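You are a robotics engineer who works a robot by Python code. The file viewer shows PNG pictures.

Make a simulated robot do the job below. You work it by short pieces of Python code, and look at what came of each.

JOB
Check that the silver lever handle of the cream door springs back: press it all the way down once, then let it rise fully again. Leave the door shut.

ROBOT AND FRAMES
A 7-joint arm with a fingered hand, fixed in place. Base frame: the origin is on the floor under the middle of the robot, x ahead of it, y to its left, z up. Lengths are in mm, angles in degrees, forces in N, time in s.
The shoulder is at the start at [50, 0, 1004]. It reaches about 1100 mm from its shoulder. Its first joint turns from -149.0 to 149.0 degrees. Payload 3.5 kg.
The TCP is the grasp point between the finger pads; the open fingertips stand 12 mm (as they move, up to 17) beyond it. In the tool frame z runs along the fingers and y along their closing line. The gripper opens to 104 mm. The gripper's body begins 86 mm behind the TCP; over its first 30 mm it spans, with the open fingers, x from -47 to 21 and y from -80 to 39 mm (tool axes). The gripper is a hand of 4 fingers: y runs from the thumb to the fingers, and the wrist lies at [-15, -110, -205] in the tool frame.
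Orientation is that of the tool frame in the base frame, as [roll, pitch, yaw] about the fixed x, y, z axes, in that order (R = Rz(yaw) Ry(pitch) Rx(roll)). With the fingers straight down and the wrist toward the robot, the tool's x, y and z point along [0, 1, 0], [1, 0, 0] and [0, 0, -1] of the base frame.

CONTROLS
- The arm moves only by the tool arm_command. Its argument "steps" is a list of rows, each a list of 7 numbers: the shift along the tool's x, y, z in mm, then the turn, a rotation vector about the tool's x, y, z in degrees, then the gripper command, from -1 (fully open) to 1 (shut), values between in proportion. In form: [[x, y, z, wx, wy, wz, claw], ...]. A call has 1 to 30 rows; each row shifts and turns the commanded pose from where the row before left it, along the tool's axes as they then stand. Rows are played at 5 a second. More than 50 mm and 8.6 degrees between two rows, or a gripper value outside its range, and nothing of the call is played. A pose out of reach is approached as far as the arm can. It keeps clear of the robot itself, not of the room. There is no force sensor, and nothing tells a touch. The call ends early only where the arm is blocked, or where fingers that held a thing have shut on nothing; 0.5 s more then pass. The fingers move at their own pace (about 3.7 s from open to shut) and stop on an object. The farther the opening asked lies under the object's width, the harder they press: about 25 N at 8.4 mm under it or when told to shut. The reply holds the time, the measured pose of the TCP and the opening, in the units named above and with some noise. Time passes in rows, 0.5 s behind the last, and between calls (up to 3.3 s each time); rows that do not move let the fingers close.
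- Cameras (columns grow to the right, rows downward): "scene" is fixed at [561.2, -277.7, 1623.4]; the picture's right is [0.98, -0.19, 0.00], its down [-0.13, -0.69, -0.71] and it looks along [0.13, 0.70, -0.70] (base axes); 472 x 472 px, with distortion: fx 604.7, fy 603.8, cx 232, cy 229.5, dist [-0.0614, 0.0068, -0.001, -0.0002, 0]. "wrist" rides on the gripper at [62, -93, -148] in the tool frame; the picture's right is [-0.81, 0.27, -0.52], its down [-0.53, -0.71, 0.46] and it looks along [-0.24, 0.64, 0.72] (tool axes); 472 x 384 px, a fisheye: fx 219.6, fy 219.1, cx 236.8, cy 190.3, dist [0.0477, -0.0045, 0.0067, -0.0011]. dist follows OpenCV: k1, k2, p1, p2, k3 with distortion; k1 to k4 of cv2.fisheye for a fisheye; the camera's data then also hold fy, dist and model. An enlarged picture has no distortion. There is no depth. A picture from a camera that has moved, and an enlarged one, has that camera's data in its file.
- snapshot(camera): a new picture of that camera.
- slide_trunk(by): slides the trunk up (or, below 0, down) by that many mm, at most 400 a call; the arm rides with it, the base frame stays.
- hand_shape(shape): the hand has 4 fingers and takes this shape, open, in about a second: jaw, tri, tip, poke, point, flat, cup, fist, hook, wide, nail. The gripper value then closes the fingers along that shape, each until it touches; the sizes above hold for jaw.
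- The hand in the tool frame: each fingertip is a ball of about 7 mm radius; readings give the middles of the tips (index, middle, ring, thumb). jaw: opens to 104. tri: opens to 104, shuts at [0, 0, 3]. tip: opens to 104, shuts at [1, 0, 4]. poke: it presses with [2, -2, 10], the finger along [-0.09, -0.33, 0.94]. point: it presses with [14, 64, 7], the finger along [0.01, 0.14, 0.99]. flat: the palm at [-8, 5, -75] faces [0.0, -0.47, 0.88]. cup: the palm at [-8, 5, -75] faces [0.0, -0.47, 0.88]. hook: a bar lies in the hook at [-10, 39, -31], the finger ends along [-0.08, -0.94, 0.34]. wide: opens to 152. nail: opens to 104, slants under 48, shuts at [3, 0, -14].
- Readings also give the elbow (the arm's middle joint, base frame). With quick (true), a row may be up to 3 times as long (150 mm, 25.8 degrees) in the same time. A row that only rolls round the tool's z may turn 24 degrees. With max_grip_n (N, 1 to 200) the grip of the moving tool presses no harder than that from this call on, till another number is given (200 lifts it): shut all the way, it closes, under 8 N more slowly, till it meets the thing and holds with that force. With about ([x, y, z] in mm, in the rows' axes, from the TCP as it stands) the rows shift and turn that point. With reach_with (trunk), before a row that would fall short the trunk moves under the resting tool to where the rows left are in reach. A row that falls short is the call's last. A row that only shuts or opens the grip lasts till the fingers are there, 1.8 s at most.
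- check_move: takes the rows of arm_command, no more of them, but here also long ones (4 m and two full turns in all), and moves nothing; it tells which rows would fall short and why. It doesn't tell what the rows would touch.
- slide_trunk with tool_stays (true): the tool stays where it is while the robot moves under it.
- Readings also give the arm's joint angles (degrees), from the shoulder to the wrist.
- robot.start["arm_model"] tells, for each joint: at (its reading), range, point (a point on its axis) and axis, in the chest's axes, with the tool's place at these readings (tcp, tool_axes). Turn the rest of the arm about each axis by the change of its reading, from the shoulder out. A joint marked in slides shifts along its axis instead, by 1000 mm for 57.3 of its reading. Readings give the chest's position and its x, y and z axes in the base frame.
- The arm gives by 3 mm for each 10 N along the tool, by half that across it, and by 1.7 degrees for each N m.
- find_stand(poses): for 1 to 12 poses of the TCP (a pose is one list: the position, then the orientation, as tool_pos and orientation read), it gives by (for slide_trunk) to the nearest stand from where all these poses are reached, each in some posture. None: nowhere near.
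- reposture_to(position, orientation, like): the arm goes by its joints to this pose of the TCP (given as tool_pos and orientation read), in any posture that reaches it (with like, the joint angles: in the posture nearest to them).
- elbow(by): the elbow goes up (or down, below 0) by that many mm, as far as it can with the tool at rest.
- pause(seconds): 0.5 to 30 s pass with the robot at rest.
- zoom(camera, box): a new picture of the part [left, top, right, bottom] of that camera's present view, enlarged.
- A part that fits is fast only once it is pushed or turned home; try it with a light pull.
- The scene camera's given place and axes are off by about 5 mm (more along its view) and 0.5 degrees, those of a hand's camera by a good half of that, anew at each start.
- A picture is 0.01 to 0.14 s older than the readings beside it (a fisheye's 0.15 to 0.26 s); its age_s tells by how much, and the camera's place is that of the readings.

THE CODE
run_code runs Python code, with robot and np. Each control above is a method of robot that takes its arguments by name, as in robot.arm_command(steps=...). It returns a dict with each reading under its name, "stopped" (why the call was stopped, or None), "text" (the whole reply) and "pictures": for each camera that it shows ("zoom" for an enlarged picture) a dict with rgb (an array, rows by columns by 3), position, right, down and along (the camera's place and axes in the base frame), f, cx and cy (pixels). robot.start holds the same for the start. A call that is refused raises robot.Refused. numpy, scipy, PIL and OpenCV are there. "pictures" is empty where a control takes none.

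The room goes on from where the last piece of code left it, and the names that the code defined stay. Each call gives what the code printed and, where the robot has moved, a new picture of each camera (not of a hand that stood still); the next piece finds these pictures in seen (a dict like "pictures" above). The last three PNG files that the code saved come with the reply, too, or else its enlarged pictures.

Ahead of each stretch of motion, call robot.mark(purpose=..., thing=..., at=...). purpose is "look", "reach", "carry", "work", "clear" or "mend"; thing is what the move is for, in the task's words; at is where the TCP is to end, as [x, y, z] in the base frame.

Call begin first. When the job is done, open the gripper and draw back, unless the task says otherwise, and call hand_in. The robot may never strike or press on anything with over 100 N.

Request:
begin()

```text
The code runs in /workdir/runs/start0.
clock: 0.0
tool_pos: [526.5, 204.1, 1243.3]
orientation: [180.0, 0.0, 90.0]
opening: 104.1
shape: jaw
fingertips: [[6.1, 58.2, 3.0], [-10.5, 59.3, 4.1], [-27.9, 59.3, -0.5], [0.4, -58.8, 1.5]]
joint angles: [-27.1, 137.1, 5.9, 5.9, -16.3, -102.7, 18.6]
elbow: [357.0, 155.0, 1376.5]
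trunk travel left (down, up): [-489.0, 221.0]
chest position: [-0.3, 1.2, 1003.3]
chest axes: [[1.0, -0.0002, 0.0006], [0.0002, 1.0, -0.0007], [-0.0006, 0.0007, 1.0]]
at 0 s; pictures: scene, wrist
```

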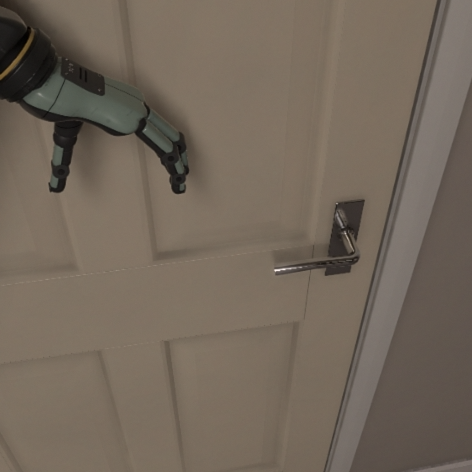

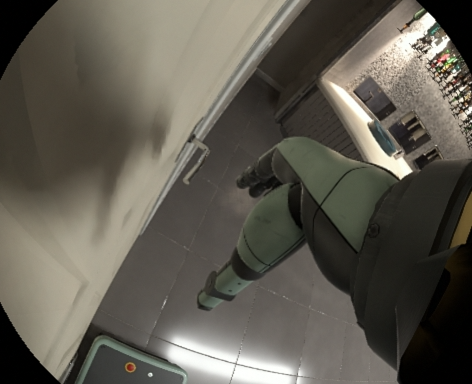

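```python
from PIL import Image
import json
s=robot.start
for k,v in s.items():
    if k!='pictures': print(k,v)
for c,p in s['pictures'].items():
    print(c,{k:v for k,v in p.items() if k!='rgb'})
z1=robot.zoom(camera='scene',box=[260,180,380,300])
z2=robot.zoom(camera='wrist',box=[160,120,230,190])
for z in (z1,z2):
    print({k:v for k,v in z['pictures']['zoom'].items() if k!='rgb'}, z['pictures']['zoom']['rgb'].shape)
```

```text
stopped None
text clock: 0.0
tool_pos: [526.5, 204.1, 1243.3]
orientation: [180.0, 0.0, 90.0]
opening: 104.1
shape: jaw
fingertips: [[6.1, 58.2, 3.0], [-10.5, 59.3, 4.1], [-27.9, 59.3, -0.5], [0.4, -58.8, 1.5]]
joint angles: [-27.1, 137.1, 5.9, 5.9, -16.3, -102.7, 18.6]
elbow: [357.0, 155.0, 1376.5]
trunk travel left (down, up): [-489.0, 221.0]
chest position: [-0.3, 1.2, 1003.3]
chest axes: [[1.0, -0.0002, 0.0006], [0.0002, 1.0, -0.0007], [-0.0006, 0.0007, 1.0]]
clock 0.0
tool_pos [526.5, 204.1, 1243.3]
orientation [180.0, 0.0, 90.0]
opening 104.1
shape jaw
fingertips [[6.1, 58.2, 3.0], [-10.5, 59.3, 4.1], [-27.9, 59.3, -0.5], [0.4, -58.8, 1.5]]
joint angles [-27.1, 137.1, 5.9, 5.9, -16.3, -102.7, 18.6]
elbow [357.0, 155.0, 1376.5]
trunk travel left (down, up) [-489.0, 221.0]
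chest position [-0.3, 1.2, 1003.3]
chest axes [[1.0, -0.0002, 0.0006], [0.0002, 1.0, -0.0007], [-0.0006, 0.0007, 1.0]]
arm_model {'at': [-27.11, 137.08, 5.92, 5.92, -16.33, -102.72, 18.56], 'range': [[-147.0, 147.0], [38.0, 138.0], [0.0, 14.0], [0.0, 14.0], [-164.0, 164.0], [-115.0, 115.0], [-172.0, 172.0]], 'point': [[50.5, -0.6, -129.4], [50.6, -0.7, 0.6], [283.0, 118.0, 281.2], [357.8, 156.2, 371.5], [357.8, 156.2, 371.5], [418.5, 187.2, 444.7], [457.5, 187.2, 392.8]], 'axis': [[-0.0006, 0.0007, -1.0], [0.4556, -0.8902, -0.0009], [0.6066, 0.3098, 0.7322], [0.6066, 0.3098, 0.7322], [0.6066, 0.3098, 0.7322], [0.2541, -0.9482, 0.1907], [0.6013, 0.0005, -0.799]], 'slides': [False, False, True, True, False, False, False], 'tcp': [528.8, 202.3, 239.4], 'tool_axes': [[0.0002, 1.0, 0.0008], [1.0, -0.0002, -0.0006], [-0.0006, 0.0008, -1.0]]}
scene {'position': array([ 561.2, -277.7, 1623.4]), 'right': array([ 0.9823, -0.1873,  0.    ]), 'down': array([-0.1313, -0.6885, -0.7133]), 'along': array([ 0.1336,  0.7007, -0.7009]), 'f': 604.7, 'cx': 232.0, 'cy': 229.5, 'fy': 603.8, 'dist': array([-0.0614,  0.0068, -0.001 , -0.0002,  0.    ]), 'model': 'radial', 'age_s': 0.111}
wrist {'position': array([ 434.9,  265.4, 1391.6]), 'right': array([ 0.276 , -0.81  ,  0.5175]), 'down': array([-0.713 , -0.5335, -0.4549]), 'along': array([ 0.6445, -0.2433, -0.7248]), 'f': 219.6, 'cx': 236.8, 'cy': 190.3, 'fy': 219.1, 'dist': array([ 0.0477, -0.0045,  0.0067, -0.0011]), 'model': 'fisheye', 'age_s': 0.194}
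{'position': array([ 561.2, -277.7, 1623.4]), 'right': array([ 0.9823, -0.1873,  0.    ]), 'down': array([-0.1313, -0.6885, -0.7133]), 'along': array([ 0.1336,  0.7007, -0.7009]), 'f': 2362.9, 'cx': -109.4, 'cy': 194.4, 'age_s': 0.111} (472, 472, 3)
{'position': array([ 434.9,  265.4, 1391.6]), 'right': array([ 0.276 , -0.81  ,  0.5175]), 'down': array([-0.713 , -0.5335, -0.4549]), 'along': array([ 0.6445, -0.2433, -0.7248]), 'f': 1375.6, 'cx': 514.5, 'cy': 472.6, 'age_s': 0.194} (472, 472, 3)
at 0 s; pictures: 002_zoom.png, 003_zoom.png
```

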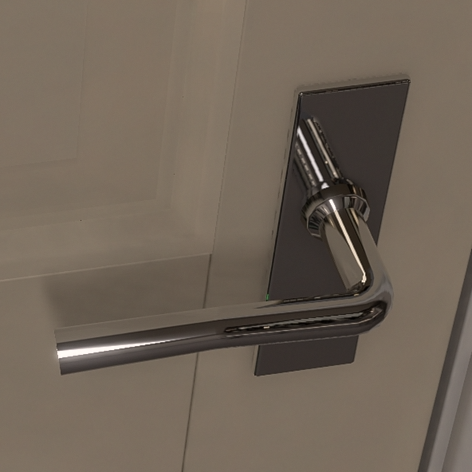

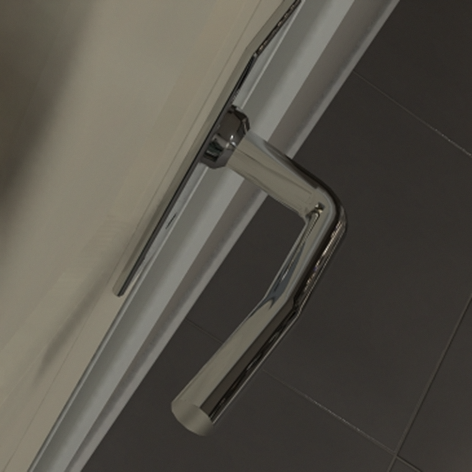

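```python
import cv2
def ray(p,u,v):
    if p.get('model')=='fisheye':
        K=np.array([[p['f'],0,p['cx']],[0,p['fy'],p['cy']],[0,0,1.]])
        x,y=cv2.fisheye.undistortPoints(np.array([[[u,v]]],float),K,np.array(p['dist'],float)).ravel()
    elif p.get('model')=='radial':
        K=np.array([[p['f'],0,p['cx']],[0,p['fy'],p['cy']],[0,0,1.]])
        x,y=cv2.undistortPoints(np.array([[[u,v]]],float),K,np.array(p['dist'],float)).ravel()
    else:
        x,y=(u-p['cx'])/p['f'],(v-p['cy'])/p['f']
    d=x*np.array(p['right'])+y*np.array(p['down'])+np.array(p['along'])
    return np.array(p['position'],float),d/np.linalg.norm(d)
def proj(p,X):
    X=np.atleast_2d(X)-np.array(p['position'])
    C=np.stack([X@np.array(p['right']),X@np.array(p['down']),X@np.array(p['along'])],1)
    if p.get('model') in('fisheye','radial'):
        K=np.array([[p['f'],0,p['cx']],[0,p['fy'],p['cy']],[0,0,1.]])
        if p['model']=='fisheye':
            return cv2.fisheye.projectPoints(C[None],np.zeros(3),np.zeros(3),K,np.array(p['dist'],float))[0].reshape(-1,2)
        return cv2.projectPoints(C,np.zeros(3),np.zeros(3),K,np.array(p['dist'],float))[0].reshape(-1,2)
    return np.stack([p['cx']+p['f']*C[:,0]/C[:,2],p['cy']+p['f']*C[:,1]/C[:,2]],1)
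def tri(*rs):
    A=np.zeros((3,3));b=np.zeros(3)
    for o,d in rs:
        M=np.eye(3)-np.outer(d,d);A+=M;b+=M@o
    X=np.linalg.solve(A,b)
    return X,[float(np.linalg.norm(np.cross(X-o,d))) for o,d in rs]
P1=z1['pictures']['zoom'];P2=z2['pictures']['zoom']
np.set_printoptions(precision=1,suppress=True)
for n,a,b in [('tip',(57,351),(191,417)),('bend',(372,304),(326,213)),('collar',(336,208),(226,138)),('neckstart',(339,220),(238,149)),('plBL',(254,376),(120,295)),('plTL',(299,92),(249,50))]:
    print(n,*tri(ray(P1,*a),ray(P2,*b)))
Image.fromarray(s['pictures']['scene']['rgb']).resize((944,944),Image.LANCZOS).save('a.png')
Image.fromarray(s['pictures']['wrist']['rgb']).resize((1180,960),Image.LANCZOS).save('b.png')
```

```text
tip [ 720.3  251.4 1005.3] [1.4026610227726146, 1.402661022772342]
bend [ 834.4  248.7 1009.9] [0.7145356676415119, 0.7145356676415172]
collar [ 836.4  295.6 1011.2] [1.0618980846887913, 1.0618980846884176]
neckstart [ 835.6  289.7 1010.8] [1.122902818919655, 1.1229028189197747]
plBL [816.9 299.1 918.8] [0.3248865685888154, 0.3248865685889895]
plTL [ 817.8  301.7 1067.7] [0.23550155278732268, 0.23550155278746623]
at 0 s; pictures: a.png, b.png
```

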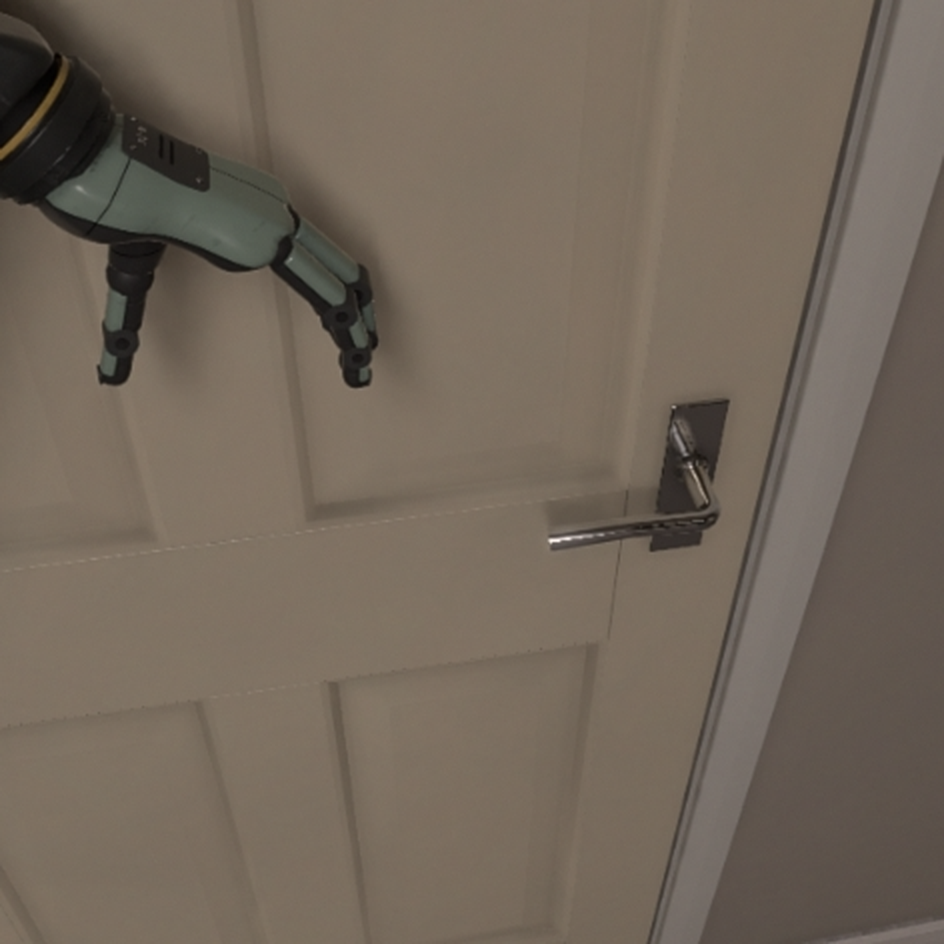

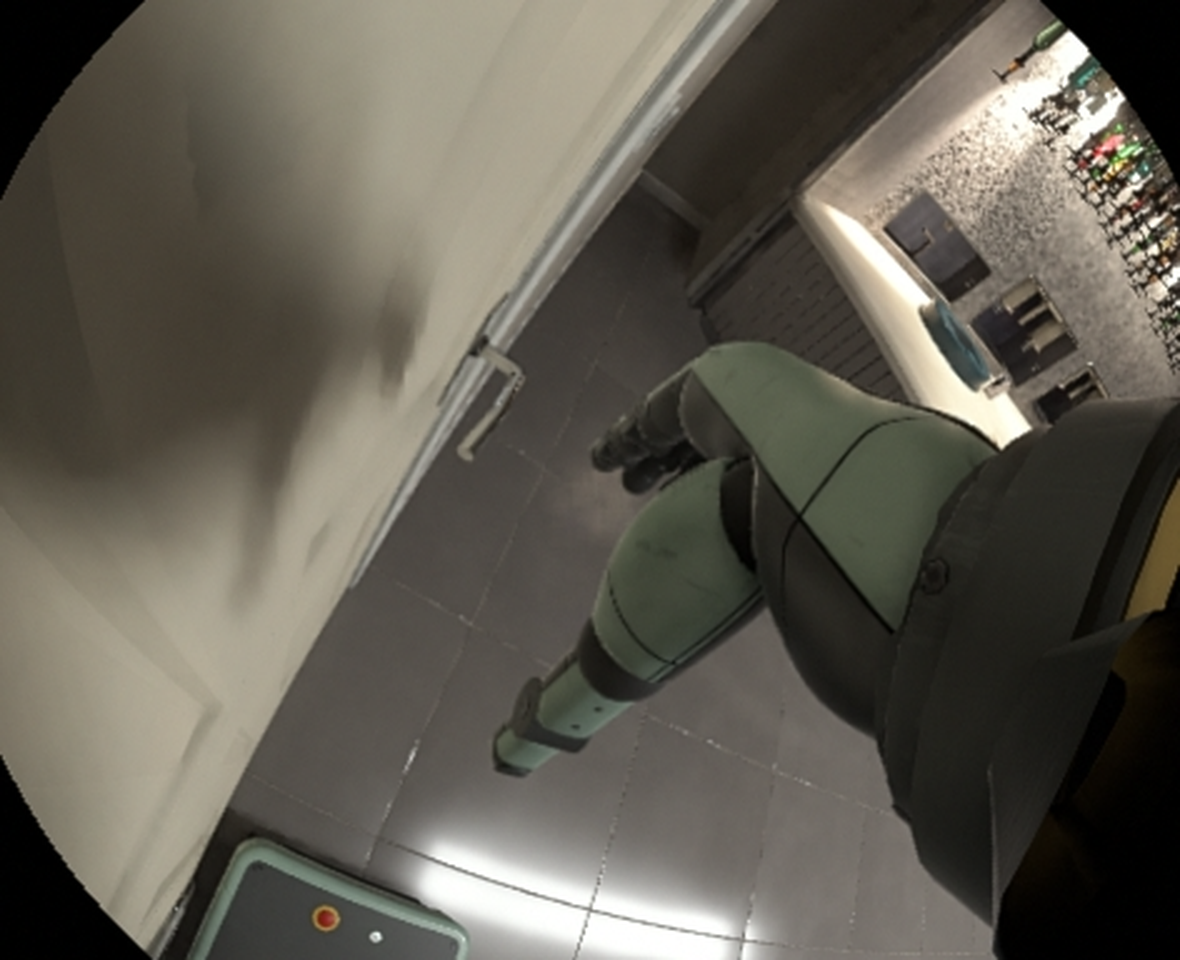

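```python
z3=robot.zoom(camera='wrist',box=[40,314,110,384])
z4=robot.zoom(camera='scene',box=[330,170,450,290])
z5=robot.zoom(camera='wrist',box=[200,0,320,120])
```

```text
at 0 s; pictures: 004_zoom.png, 005_zoom.png, 006_zoom.png
```

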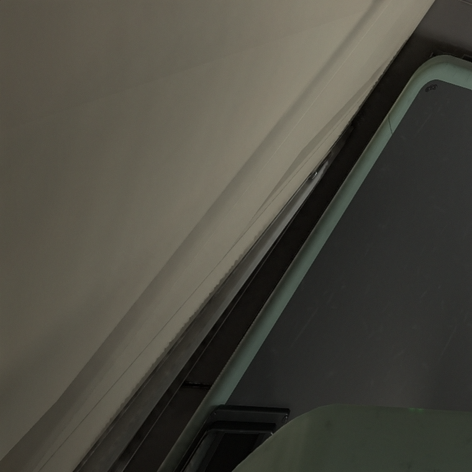

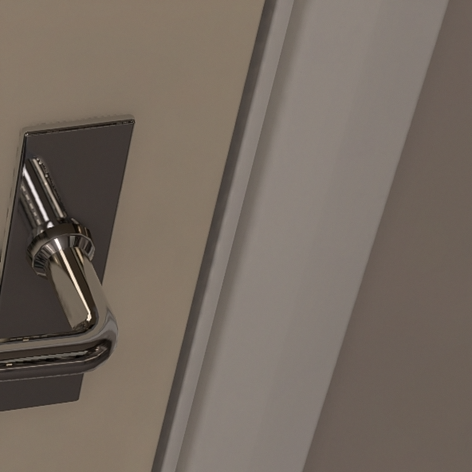

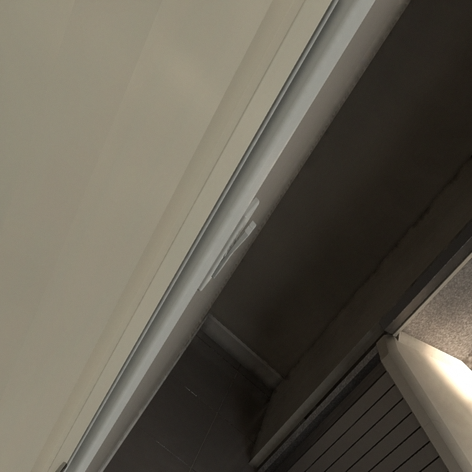

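```python
S=s['pictures']['scene'];W=s['pictures']['wrist']
def hit(r,ax,val):
    o,d=r;return o+d*(val-o[ax])/d[ax]
def hdir(p,a,b):
    n=np.cross(ray(p,*a)[1],ray(p,*b)[1]);d=np.cross(n,[0,0,1]);d/=np.linalg.norm(d)
    d*=np.sign(d[0]);return np.degrees(np.arctan2(d[1],d[0]))
print(hdir(S,(0,570/2),(626/2,490/2)),hdir(S,(0,727/2),(608/2,640/2)))
print('plate top',hdir(P1,(299,92),(409,80)),'bottom',hdir(P1,(254,376),(353,362)))
for a in [(299,92),(409,80),(254,376),(353,362)]: print(hit(ray(P1,*a),1,301))
# door foot in wrist picture
for a in [(352/2.5,585/2.5),(232/2.5,803/2.5)]: print(hit(ray(W,*a),2,8))
for a in [(0,570/2),(626/2,490/2),(0,727/2),(608/2,640/2),(872/2,0),(648/2,943/2)]: print(hit(ray(S,*a),1,304))
z6=robot.zoom(camera='scene',box=[266,225,346,305])
z7=robot.zoom(camera='scene',box=[305,195,385,275])
z8=robot.zoom(camera='scene',box=[20,40,200,220])
```

```text
-0.7975496651510334 -0.6448199593595643
plate top -1.7254682583775407 bottom -0.4040815022140816
[ 817.4  301.  1068.1]
[ 858.1  301.  1066.9]
[817.9 301.  916.9]
[858.9 301.  916.5]
[906.6 294.1   8. ]
[302.3 295.6   8. ]
[348.7 304.  994.2]
[792.8 304.  987.4]
[300.3 304.  813.4]
[795.1 304.  805.7]
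[ 897.   304.  1348.8]
[904.6 304.  155. ]
at 0 s; pictures: 007_zoom.png, 008_zoom.png, 009_zoom.png
```

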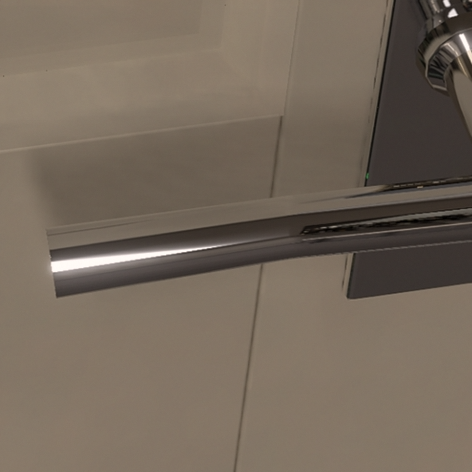

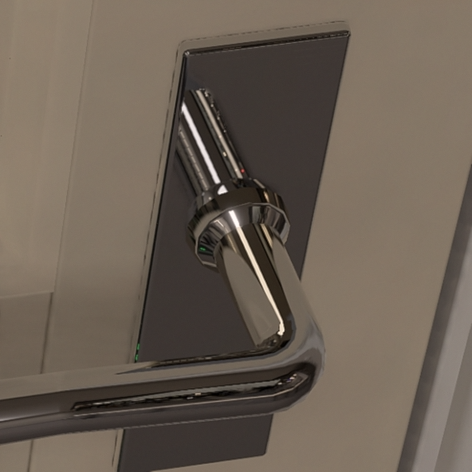

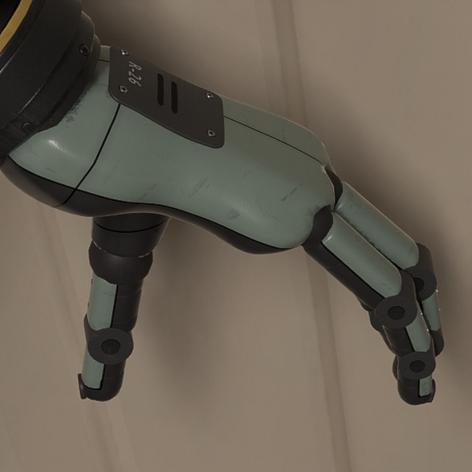

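```python
from scipy.spatial.transform import Rotation as Rot
def pose(r): return np.array(r['tool_pos'],float),Rot.from_euler('xyz',r['orientation'],degrees=True).as_matrix()
p0,R0=pose(s)
P8=z8['pictures']['zoom']
print('tips proj',proj(P8,p0+np.array(s['fingertips'])@R0.T))
for n,a in [('mcp',(320,228)),('pip',(395,312)),('dip',(417,365))]:
    print(n,R0.T@(hit(ray(P8,*a),1,168)-p0))
robot.mark(purpose='reach',thing='silver lever handle',at=[738,187,985])
r=robot.hand_shape(shape='flat')
print(r['text'])
z9=robot.zoom(camera='scene',box=[40,20,240,220])
```

```text
tips proj [[380.8 328.9]
 [388.5 357.2]
 [392.8 376.7]
 [ 74.6 371. ]]
mcp [-36.1  39.2 -75.8]
pip [-36.1  61.8 -36.9]
dip [-36.1  68.1 -11.5]
clock: 0.9
tool_pos: [526.6, 203.9, 1242.9]
orientation: [179.9, 0.1, 90.0]
opening: 0.1
shape: flat
fingertips: [[12.2, 95.1, -23.7], [-11.2, 103.8, -18.4], [-32.0, 94.7, -20.8], [47.9, 51.0, -44.8]]
joint angles: [-27.1, 137.1, 5.9, 5.9, -16.4, -102.7, 18.5]
elbow: [357.0, 155.0, 1376.5]
trunk travel left (down, up): [-489.0, 221.0]
chest position: [-0.3, 1.2, 1003.3]
chest axes: [[1.0, 0.0, 0.0006], [0.0, 1.0, -0.0007], [-0.0006, 0.0007, 1.0]]
at 1 s; pictures: scene, wrist, 011_zoom.png
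```

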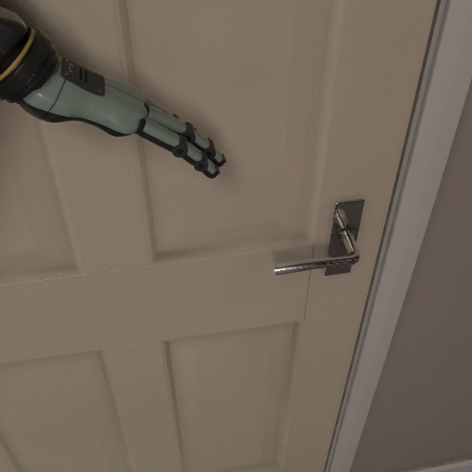

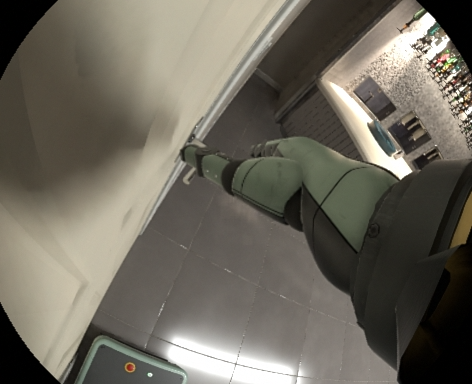

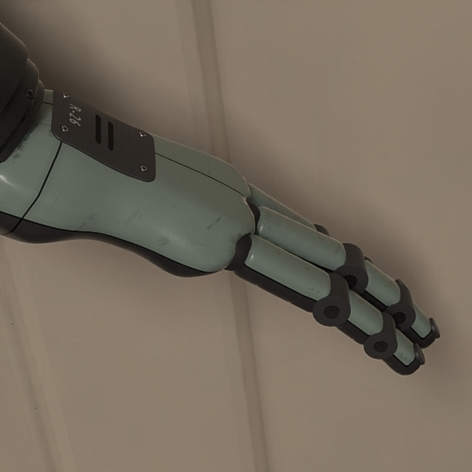

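```python
from PIL import ImageDraw
p1,R1=pose(r);tipsT=np.array(r['fingertips']);tipsB=p1+tipsT@R1.T
def overlay(P,pts,name,rad=7):
    im=Image.fromarray(P['rgb']).convert('RGB');k=2
    im=im.resize((im.width*k,im.height*k),Image.LANCZOS).point(lambda v:min(255,int(255*(v/255)**0.65)))
    d=ImageDraw.Draw(im)
    for X,uv in zip(pts,proj(P,pts)):
        rr=rad*P['f']/((X-P['position'])@P['along'])*k;u,v=(uv+.5)*k
        d.ellipse([u-rr,v-rr,u+rr,v+rr],outline=(255,0,0));d.ellipse([u-2,v-2,u+2,v+2],fill=(255,0,0))
    im.save(name)
za=robot.zoom(camera='scene',box=[165,120,245,200])['pictures']['zoom']
zb=robot.zoom(camera='wrist',box=[170,100,290,200])['pictures']['zoom']
print(proj(za,tipsB),proj(zb,tipsB),za['f'],zb['f'])
overlay(za,tipsB,'a.png');overlay(zb,tipsB,'b.png');overlay(P8,p0+np.array(s['fingertips'])@R0.T,'c.png')
```

```text
[[200.   95.6]
 [273.8 197. ]
 [238.9 268.5]
 [-90.7 -97.5]] [[359.9 214.9]
 [416.7 255.7]
 [471.6 310.4]
 [247.  172.5]] 3551.9 801.9
at 1 s; pictures: a.png, b.png, c.png
```

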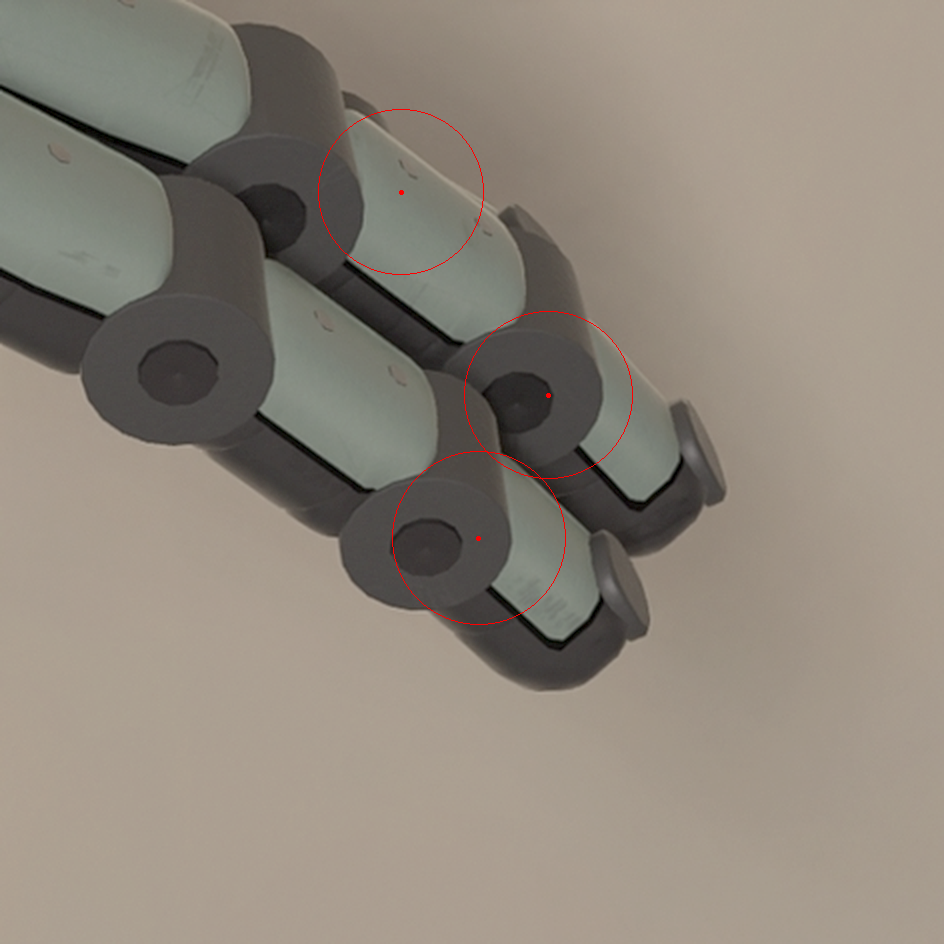

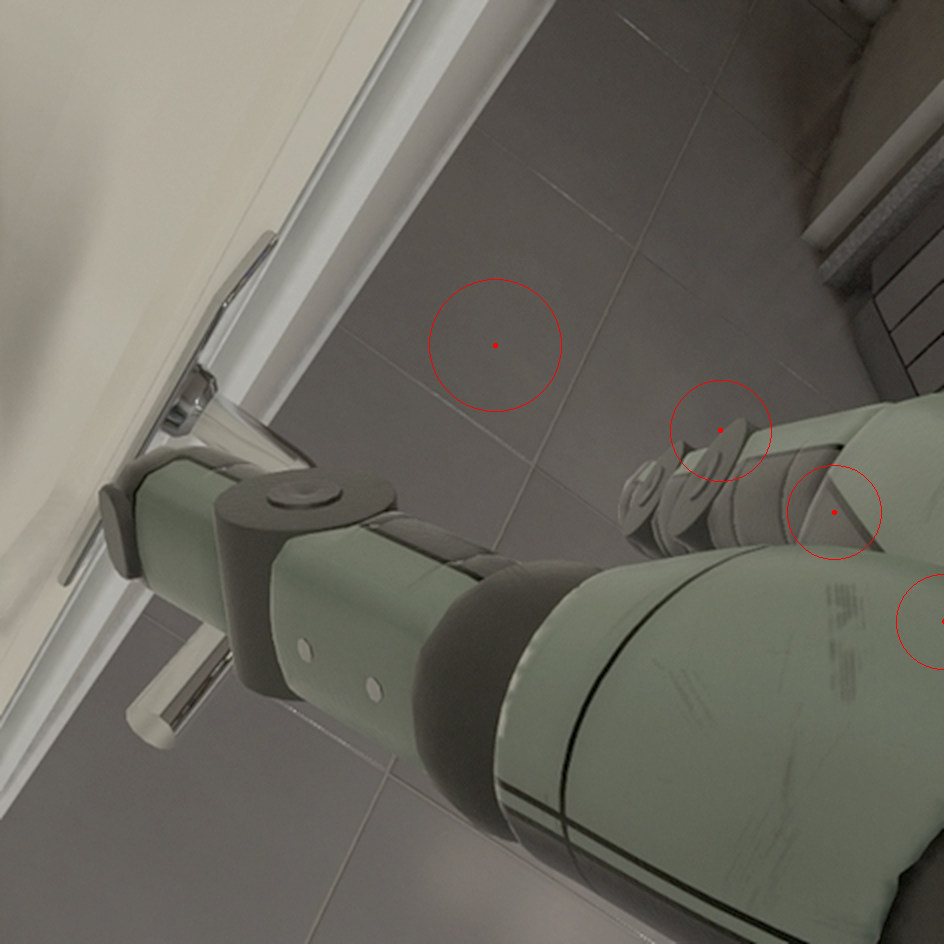

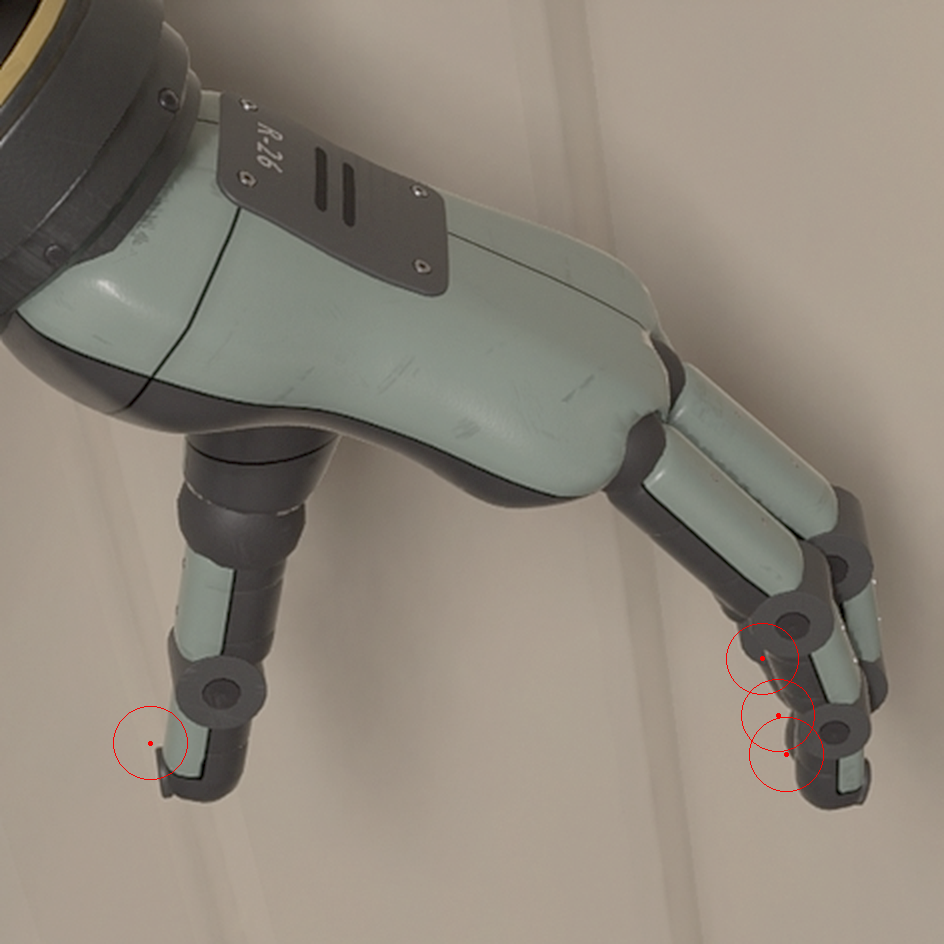

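```python
from scipy.optimize import least_squares
def corr(P,x):
    Q=dict(P);M=np.stack([P['right'],P['down'],P['along']],1)
    Q['position']=np.array(P['position'])+M@x[:3]
    M=M@Rot.from_rotvec(np.radians(x[3:6])).as_matrix()
    Q['right'],Q['down'],Q['along']=M.T;return Q
t0=p0+np.array(s['fingertips'])@R0.T
known=[('s',P8,t0[3],(103,382),1.0),('s',P8,t0[2],(415.5,386),1.0),('w',W,t0[3],(207.5,299.5),1.5),('w',W,t0[0],(243,181.5),1.5)]
feats=[('tip',(57,351),(191,417)),('bend',(372,304),(326,213)),('collar',(336,208),(226,138)),('plBL',(254,376),(120,295)),('plTL',(299,92),(249,50))]
lines=[('s',S,(0,285),(313,245),0),('s',S,(0,363.5),(304,320),0),('s',S,(436,0),(324,471.5),2),('s',S,(330/2,683/2),(366/2,943/2),2),('w',W,(352/2.5,585/2.5),(232/2.5,803/2.5),0),('w',W,(352/2.5,585/2.5),(713/2.5,0),2)]
def res(x):
    c={'s':x[:6],'w':x[6:12]};e=list(x[:6]/[5,5,8,.5,.5,.5])+list(x[6:12]/[3,3,4,.3,.3,.3])
    for k,P,X,uv,sg in known:
        o,d=ray(corr(P,c[k]),*uv);e+=list(np.cross(X-o,d)/sg)
    for n,a,b in feats:
        (o1,d1),(o2,d2)=ray(corr(P1,c['s']),*a),ray(corr(P2,c['w']),*b);nn=np.cross(d1,d2)
        e.append((o1-o2)@nn/np.linalg.norm(nn)/1.5)
    for k,P,a,b,ax in lines:
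        Q=corr(P,c[k]);n=np.cross(ray(Q,*a)[1],ray(Q,*b)[1]);e.append(np.degrees(n[ax]/np.linalg.norm(n))/0.25)
    return np.array(e)
sol=least_squares(res,np.zeros(12),diff_step=None,x_scale=[5,5,5,.5,.5,.5]*2,jac='3-point');cx=sol.x
np.set_printoptions(precision=2,suppress=True);print(cx,sol.cost,res(cx)[12:])
for n,a,b in feats: print(n,*tri(ray(corr(P1,cx[:6]),*a),ray(corr(P2,cx[6:]),*b)))
```

```text
[-2.81 -0.28 -4.41  0.36 -0.51 -0.35  2.13  0.21  0.3   0.11 -0.21  0.1 ] 4.530129575950384 [-0.72 -0.33 -0.24  0.61  0.14  0.21  0.06  0.3  -0.1   0.21 -0.18  0.27
  0.18 -0.4  -1.05  0.93  0.25 -0.67 -0.21 -0.37  0.21  0.23  0.9 ]
tip [ 710.83  251.31 1017.46] [0.1354050009555302, 0.1354050009555466]
bend [ 823.16  249.26 1021.52] [0.29727588270720456, 0.2972758827069672]
collar [ 824.1   294.76 1024.01] [0.7837978718797046, 0.783797871879787]
plBL [804.95 298.29 933.8 ] [0.6981372359712095, 0.6981372359713522]
plTL [ 805.6   300.46 1079.48] [0.18481066967734866, 0.1848106696775013]
at 1 s; pictures: none, as the robot has not moved
```

```python
Q=corr(za,cx[:6])
pj=[R1.T@(hit(ray(Q,u/2,v/2),1,y)-p1) for u,v,y in [(178,372,165),(425,546,165),(555,610,172)]]
print(pj,[np.degrees(np.arctan2(*(b-a)[[2,1]])) for a,b in zip(pj,pj[1:])])
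def Ry(a): return Rot.from_euler('y',a,degrees=True).as_matrix()
def handR(fa,roll):
    c,s_=np.cos(np.radians(fa)),np.sin(np.radians(fa))
    H=np.array([[1,0,0],[0,c,s_],[0,-s_,c]]).T
    B=np.array([[-1,0,0],[0,1,0],[0,0,-1.]]).T
    return Ry(-roll)@B@H.T,H
def rows(p,R,poses,g=-1):
    out=[]
    for q,Rq in poses:
        out.append([*map(float,R.T@(q-p)),*map(float,Rot.from_matrix(R.T@Rq).as_rotvec(degrees=True)),g]);p,R=q,Rq
    return out
Rh,H=handR(40,9)
cT=tipsT[0]-18*H[:,1]+15*H[:,2]   # lever axis under the index finger, tool frame
piv=np.array([825,250,1022.]);cB=np.array([723,251,1018.5])
pc=cB-Rh@cT; ph=pc+np.array([-4,-2,32])
print('contact',pc,'hover',ph,Rot.from_matrix(Rh).as_euler('xyz',degrees=True))
N=18;v=np.minimum(1,np.minimum(np.arange(N)+.7,N-np.arange(N)-.3)/3.5);u=np.cumsum(v)/v.sum()
rv=Rot.from_matrix(R1.T@Rh).as_rotvec()
ctrl=(p1+ph)/2+np.array([35,-15,25])
path=[((1-t)**2*p1+2*t*(1-t)*ctrl+t*t*ph,R1@Rot.from_rotvec(rv*t).as_matrix()) for t in u]
chk=np.vstack([tipsT,[62,-93,-148],[-15,-110,-205]])
for q,Rq in path[::2]+path[-1:]:
    X=q+chk@Rq.T;print(q,'y',X[:,1],'zmin',X[:,2].min().round())
rw=rows(p1,R1,path);print(np.linalg.norm(np.array(rw)[:,:3],axis=1).max(),np.linalg.norm(np.array(rw)[:,3:6],axis=1).max())
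arc=[(piv+Ry(-a)@(pc-piv),Ry(-a)@Rh) for a in range(0,71,10)]
print(robot.check_move(steps=rows(p1,R1,path+arc))['text'])
```

```text
[array([-38.99,  62.67, -52.35]), array([-38.96,  81.16, -32.7 ]), array([-31.93,  92.34, -19.09])] [np.float64(46.73669858040153), np.float64(50.593932794270486)]
contact [745.11 211.38 956.92] hover [741.11 209.38 988.92] [140.   9. 180.]
[ 530.4   203.58 1240.16] y [217.65 194.46 173.47 252.34 263.01 185.44] zmin 1260.0
[ 553.73  201.79 1222.49] y [226.99 205.42 183.4  254.7  242.42 161.24] zmin 1248.0
[ 588.79  199.83 1192.93] y [240.83 222.67 199.89 256.38 207.46 122.89] zmin 1227.0
[ 621.33  198.95 1161.57] y [252.7  238.8  216.32 255.35 171.41  86.47] zmin 1205.0
[ 651.35  199.14 1128.41] y [261.88 252.87 231.76 251.62 136.17  53.9 ] zmin 1181.0
[ 678.86  200.42 1093.45] y [267.9  264.14 245.37 245.41 103.68  26.98] zmin 1155.0
[ 703.85  202.77 1056.69] y [270.5  272.05 256.5  237.12  75.77   7.24] zmin 1121.0
[ 726.32  206.2  1018.14] y [269.65 276.31 264.65 227.32  54.09  -4.13] zmin 1073.0
[739.16 208.91 992.98] y [267.46 277.08 268.12 220.72  44.27  -6.6 ] zmin 1038.0
[741.11 209.38 988.92] y [267.   277.07 268.56 219.65  43.01  -6.65] zmin 1032.0
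23.055775496871206 6.6975236508870655
every row is in reach
fingertips at the last pose, as now bent (base frame): [[780.0, 269.0, 928.0], [783.0, 279.0, 951.0], [790.0, 270.0, 971.0], [785.0, 222.0, 890.0]]
at 1 s; pictures: scene, wrist
```

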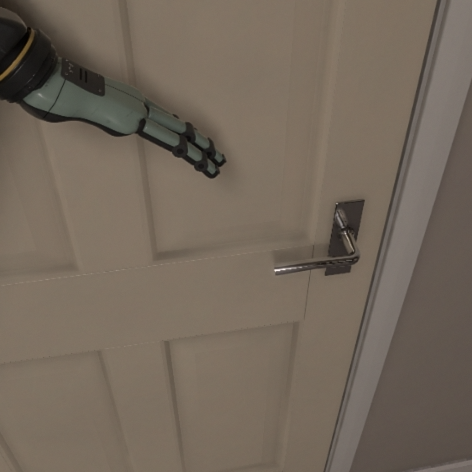

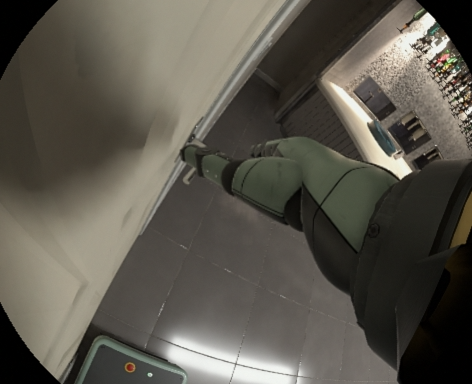

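```python
Rh,H=handR(46,9)
cT=tipsT[0]-17*H[:,1]+15.5*H[:,2]
pc=cB-Rh@cT; ph=pc+np.array([-4,-2,30])
rv=Rot.from_matrix(R1.T@Rh).as_rotvec()
ctrl=(p1+ph)/2+np.array([50,-15,35])
path=[((1-t)**2*p1+2*t*(1-t)*ctrl+t*t*ph,R1@Rot.from_rotvec(rv*t).as_matrix()) for t in u]
print(max((q+chk@Rq.T)[:,1].max() for q,Rq in path),ph)
robot.mark(purpose='reach',thing='silver lever handle',at=[float(x) for x in pc])
r=robot.arm_command(steps=rows(p1,R1,path));cmd=(ph,Rh)
print(r['text']);rh=r
zc=robot.zoom(camera='scene',box=[250,180,380,310])['pictures']['zoom']
```

```text
275.93548691062557 [741.9  216.99 981.89]
clock: 5.0
tool_pos: [744.0, 215.6, 982.0]
orientation: [133.9, 8.9, 179.9]
opening: 0.1
shape: flat
fingertips: [[12.1, 92.5, -21.5], [-11.5, 106.0, -18.6], [-31.9, 97.0, -24.2], [41.2, 56.4, -46.8]]
joint angles: [0.6, 93.5, 8.6, 8.6, 83.2, -89.9, -95.4]
elbow: [649.5, -7.5, 1043.0]
joints allow a turn about the tool's z of: [220.0, -50.0]
trunk travel left (down, up): [-489.0, 221.0]
chest position: [0.2, 1.0, 1003.3]
chest axes: [[1.0, 0.0, 0.0001], [0.0, 1.0, -0.0005], [-0.0001, 0.0005, 1.0]]
at 5 s; pictures: scene, wrist, 018_zoom.png
```

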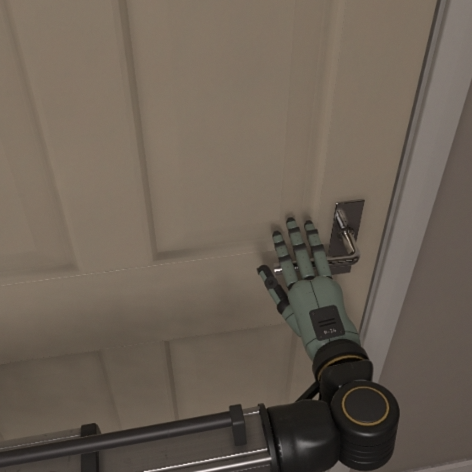

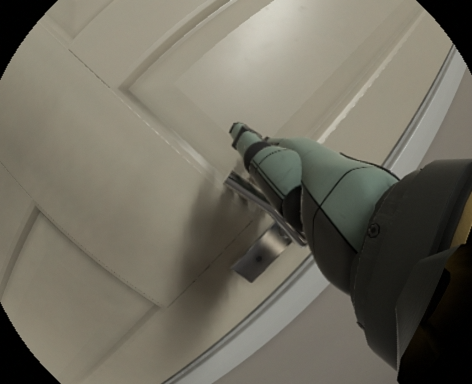

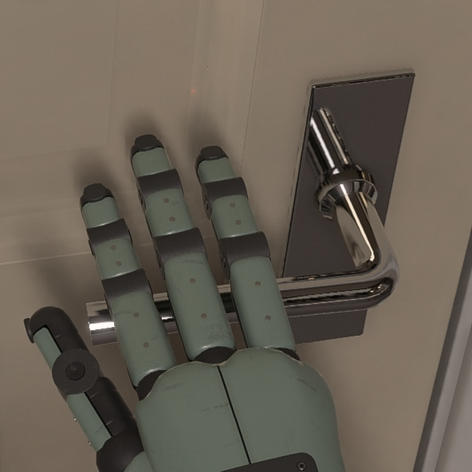

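```python
p2,R2=pose(r);tipsT=np.array(r['fingertips']);t2=p2+tipsT@R2.T
W2=seen['wrist']
zd=robot.zoom(camera='wrist',box=[205,160,335,290])['pictures']['zoom']
ze=robot.zoom(camera='wrist',box=[205,110,295,200])['pictures']['zoom']
F={n:tri(ray(corr(P1,cx[:6]),*a),ray(corr(P2,cx[6:]),*b))[0] for n,a,b in feats}
overlay(corr(zd,cx[6:]),np.array(list(F.values())),'a.png')
overlay(corr(ze,cx[6:]),np.vstack([t2,F['tip']]),'b.png')
overlay(corr(zc,cx[:6]),np.vstack([t2,F['tip']]),'c.png')
```

```text
at 5 s; pictures: a.png, b.png, c.png
```

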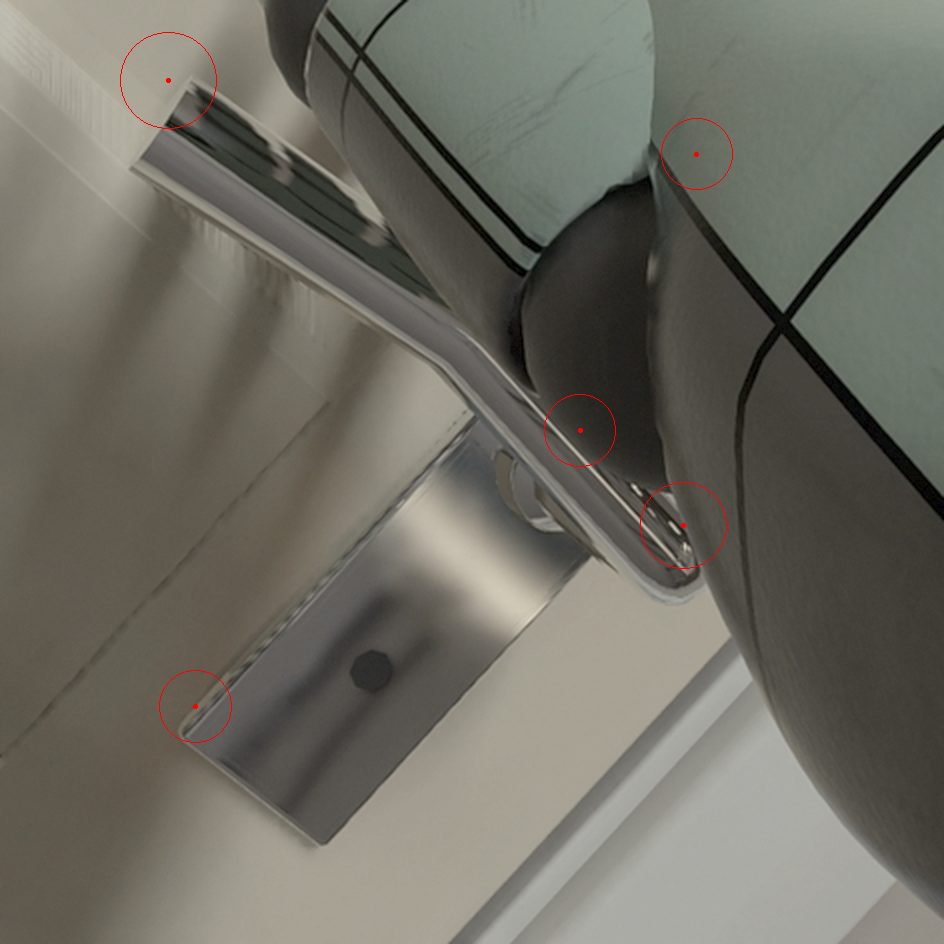

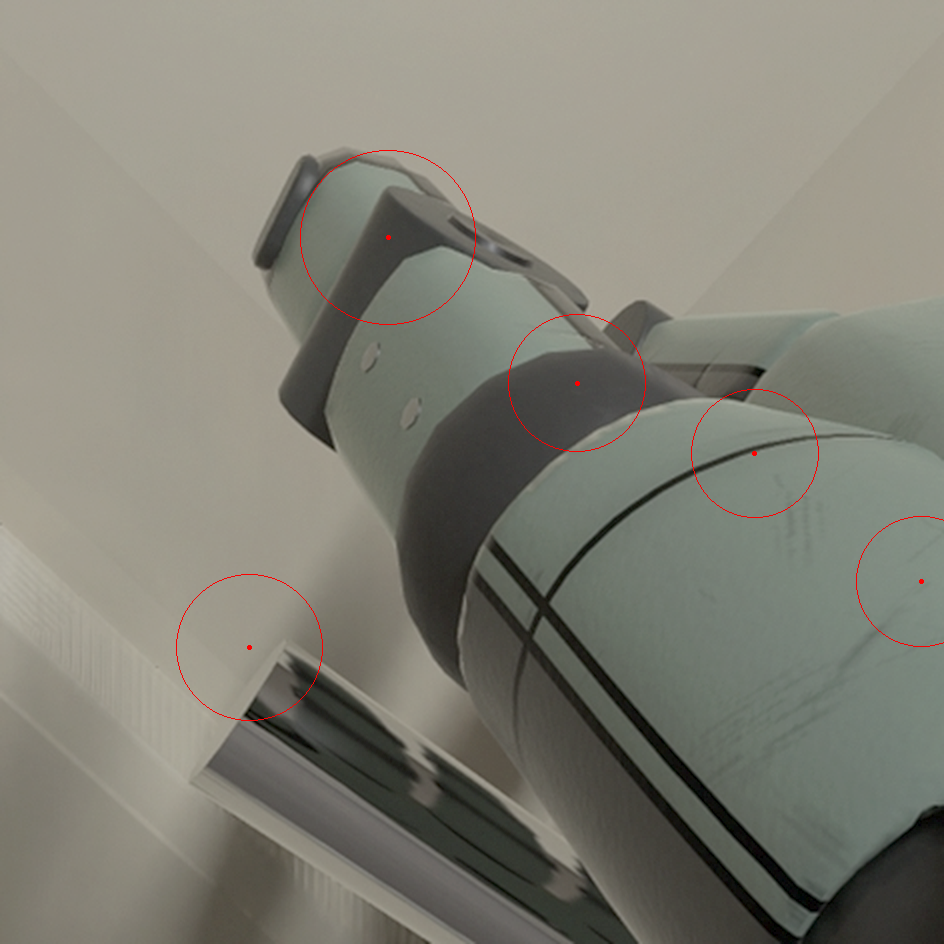

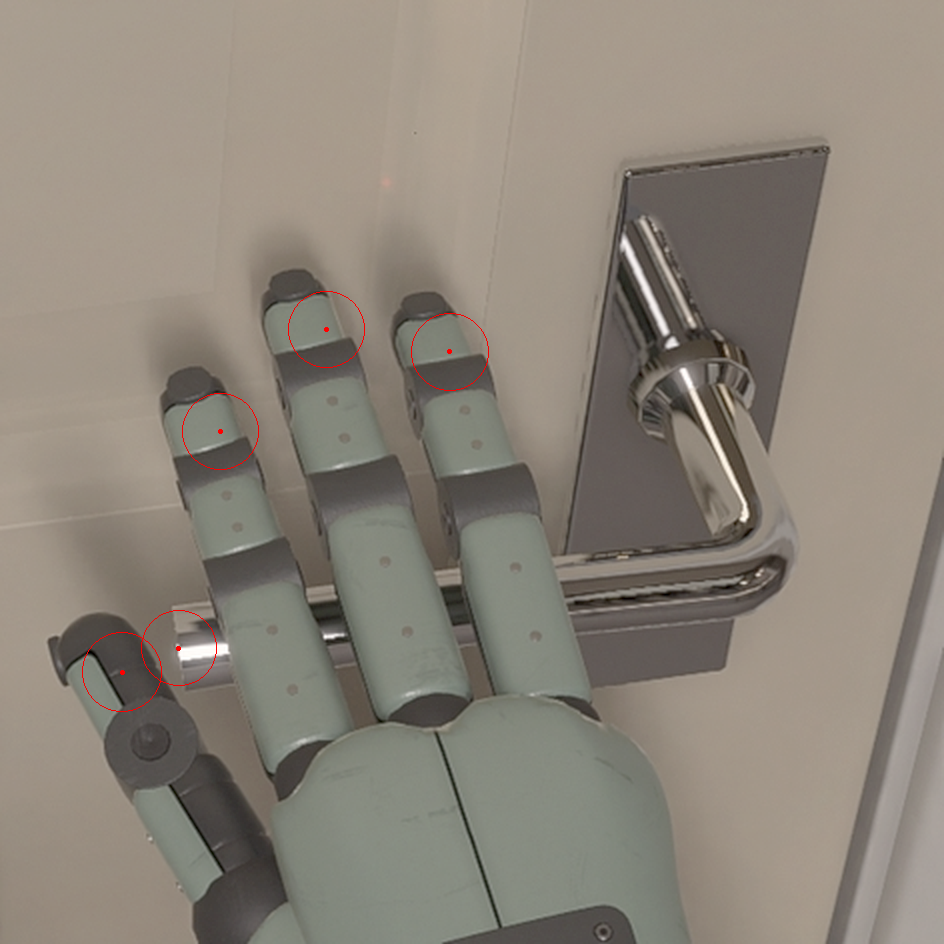

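```python
h=lambda u,v:(u/2-.5,v/2-.5)
known2=known+[('s',zc,t2[0],h(199,417),1.2),('s',zc,t2[1],h(302,317),1.2),('s',zc,t2[2],h(431,340),1.2),('s',zc,t2[3],h(98,652),1.2),('w',ze,t2[3],h(360,245),1.2)]
obs={n:[('s',P1,a,.7),('w',P2,b,2.)] for n,a,b in feats}
obs['tip'].append(('w',zd,h(162,122),.8));obs['bend'].append(('w',zd,h(660,555),2));obs['collar'].append(('w',zd,h(548,478),2));obs['plBL'].append(('w',zd,h(184,738),.8))
obs['plBR']=[('s',P1,(353,362),.7),('w',zd,h(323,846),.8)]
obs['rail']=[('s',S,(304,320),1.5),('w',W2,(165,308),2)]
names=list(obs)
def res2(x):
    c={'s':x[:6],'w':x[6:12]};e=list(x[:6]/[5,5,8,.5,.5,.5])+list(x[6:12]/[3,3,4,.3,.3,.3])
    for k,P,X,uv,sg in known2:
        o,d=ray(corr(P,c[k]),*uv);e+=list(np.cross(X-o,d)/max(sg,1.5))
    for i,n in enumerate(names):
        for k,P,uv,sg in obs[n]:
            o,d=ray(corr(P,c[k]),*uv);e+=list(np.cross(x[12+3*i:15+3*i]-o,d)/sg)
    for k,P,a,b,ax in lines:
        Q=corr(P,c[k]);n=np.cross(ray(Q,*a)[1],ray(Q,*b)[1]);e.append(np.degrees(n[ax]/np.linalg.norm(n))/0.25)
    return np.array(e)
x0=np.r_[cx,np.ravel([tri(*[ray(P,*uv) for k,P,uv,sg in obs[n]])[0] for n in names])]
sol=least_squares(res2,x0,jac='3-point');cx=sol.x[:12];print(cx,sol.cost)
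F={n:sol.x[12+3*i:15+3*i] for i,n in enumerate(names)}
for n in F:print(n,F[n])
print('tips',t2)
Q=corr(zd,cx[6:])
for n,uv in [('tip top',(192,76)),('tip bottom',(131,169)),('kink bottom',(432,366)),('top',(440,298)),('inner bottom',(630,578)),('keyhole',(371,670))]:
    print(n,hit(ray(Q,*h(*uv)),1,F['tip'][1] if n!='keyhole' else F['plBL'][1]))
```

```text
[ -0.89  -0.97 -11.38   0.16  -0.47  -0.31   3.33  -0.29  -3.15   0.
  -0.29  -0.03] 12.46653930514145
tip [ 714.18  250.95 1012.99]
bend [ 828.18  249.66 1016.49]
collar [ 830.82  298.29 1016.18]
plBL [809.45 298.66 926.88]
plTL [ 810.25  301.26 1075.17]
plBR [849.87 299.01 926.7 ]
rail [786.27 304.81 811.93]
tips [[ 719.51  264.29 1060.71]
 [ 741.65  275.7  1071.98]
 [ 762.19  265.39 1072.57]
 [ 692.    221.08 1047.84]]
tip top [ 713.18  250.95 1021.15]
tip bottom [ 715.86  250.95 1004.79]
kink bottom [ 773.19  250.95 1013.67]
top [ 766.34  250.95 1022.42]
inner bottom [ 825.82  250.95 1010.07]
keyhole [829.97 298.66 961.06]
at 5 s; pictures: none, as the robot has not moved
```

```python
piv=np.array([830,251,1017.])
Rc=Ry(6)@Rh; pc=np.array([724.5,269,1029.6])-Rc@tipsT[0]
def arcpose(a): return piv+Ry(-a)@(pc-piv),Ry(-a)@Rc
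# straight down to first touch with the hand as it is turned, then along the arc
def early(a):
    q,Rq=arcpose(a);return q+Rq@tipsT[0]-Rh@tipsT[0],Rh
pt=early(0)[0]
path=[(p2+(pt-p2)*np.array([a,a,b]),Rh) for a,b in [(.35,.2),(.75,.48),(.95,.76),(1,1)]]+[early(3)]+[arcpose(a) for a in (6,9.5,13,16.5,20,23,25)]
robot.mark(purpose='work',thing='silver lever handle',at=[float(x) for x in arcpose(45)[0]])
r=robot.arm_command(steps=rows(p2,Rh,path));cmd=path[-1];acmd=25
def report(r):
    p,R=pose(r);print(r['text'])
    print('meas-cmd (hand x,a,n)',H.T@cmd[1].T@(p-cmd[0]),'rot',H.T@Rot.from_matrix(cmd[1].T@R).as_rotvec(degrees=True))
    print('finger give',(np.array(r['fingertips'])-tipsT)@H)
    t=p+np.array(r['fingertips'])@R.T;print('tips',t)
    d=t[0]-piv;d0=np.array([724.5,269,1029.6])-piv
    print('index angle',np.degrees(np.arctan2(-d[2],-d[0])-np.arctan2(-d0[2],-d0[0])))
def views(angs):
    a=robot.zoom(camera='scene',box=[260,190,400,330])['pictures']['zoom']
    b=robot.zoom(camera='wrist',box=[205,130,345,270])['pictures']['zoom']
    pts=np.array([piv+Ry(-x)@(F['tip']-piv) for x in angs]+[F['plBL'],F['plBR'],F['plTL']])
    overlay(corr(a,cx[:6]),pts,'a.png',1);overlay(corr(b,cx[6:]),pts,'b.png',1);return a,b
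report(r);va,vb=views([0,5,10,15,20,25,30])
```

```text
clock: 8.0
tool_pos: [776.2, 220.5, 916.5]
orientation: [133.8, 28.1, -179.8]
opening: 0.1
shape: flat
fingertips: [[11.1, 95.9, -23.9], [-11.1, 105.7, -20.5], [-33.2, 96.7, -23.7], [41.2, 56.4, -46.8]]
joint angles: [0.4, 88.0, 8.9, 8.9, 84.2, -87.2, -119.9]
elbow: [661.1, -3.8, 983.1]
joints allow a turn about the tool's z of: [100.0, -60.0]
trunk travel left (down, up): [-489.0, 221.0]
chest position: [-0.2, 1.0, 1003.3]
chest axes: [[1.0, 0.0001, 0.0005], [-0.0001, 1.0, -0.0005], [-0.0005, 0.0005, 1.0]]
meas-cmd (hand x,a,n) [2.09 0.29 0.11] rot [-0.29 -0.1  -0.18]
finger give [[-1.    0.64 -4.11]
 [ 0.4  -1.58 -1.1 ]
 [-1.3   0.15  0.56]
 [ 0.    0.    0.  ]]
tips [[ 725.84  269.45  986.92]
 [ 743.17  278.75 1001.54]
 [ 764.71  270.28 1008.18]
 [ 705.41  225.51  961.58]]
index angle 22.918121067267872
at 8 s; pictures: scene, wrist, a.png, b.png
```

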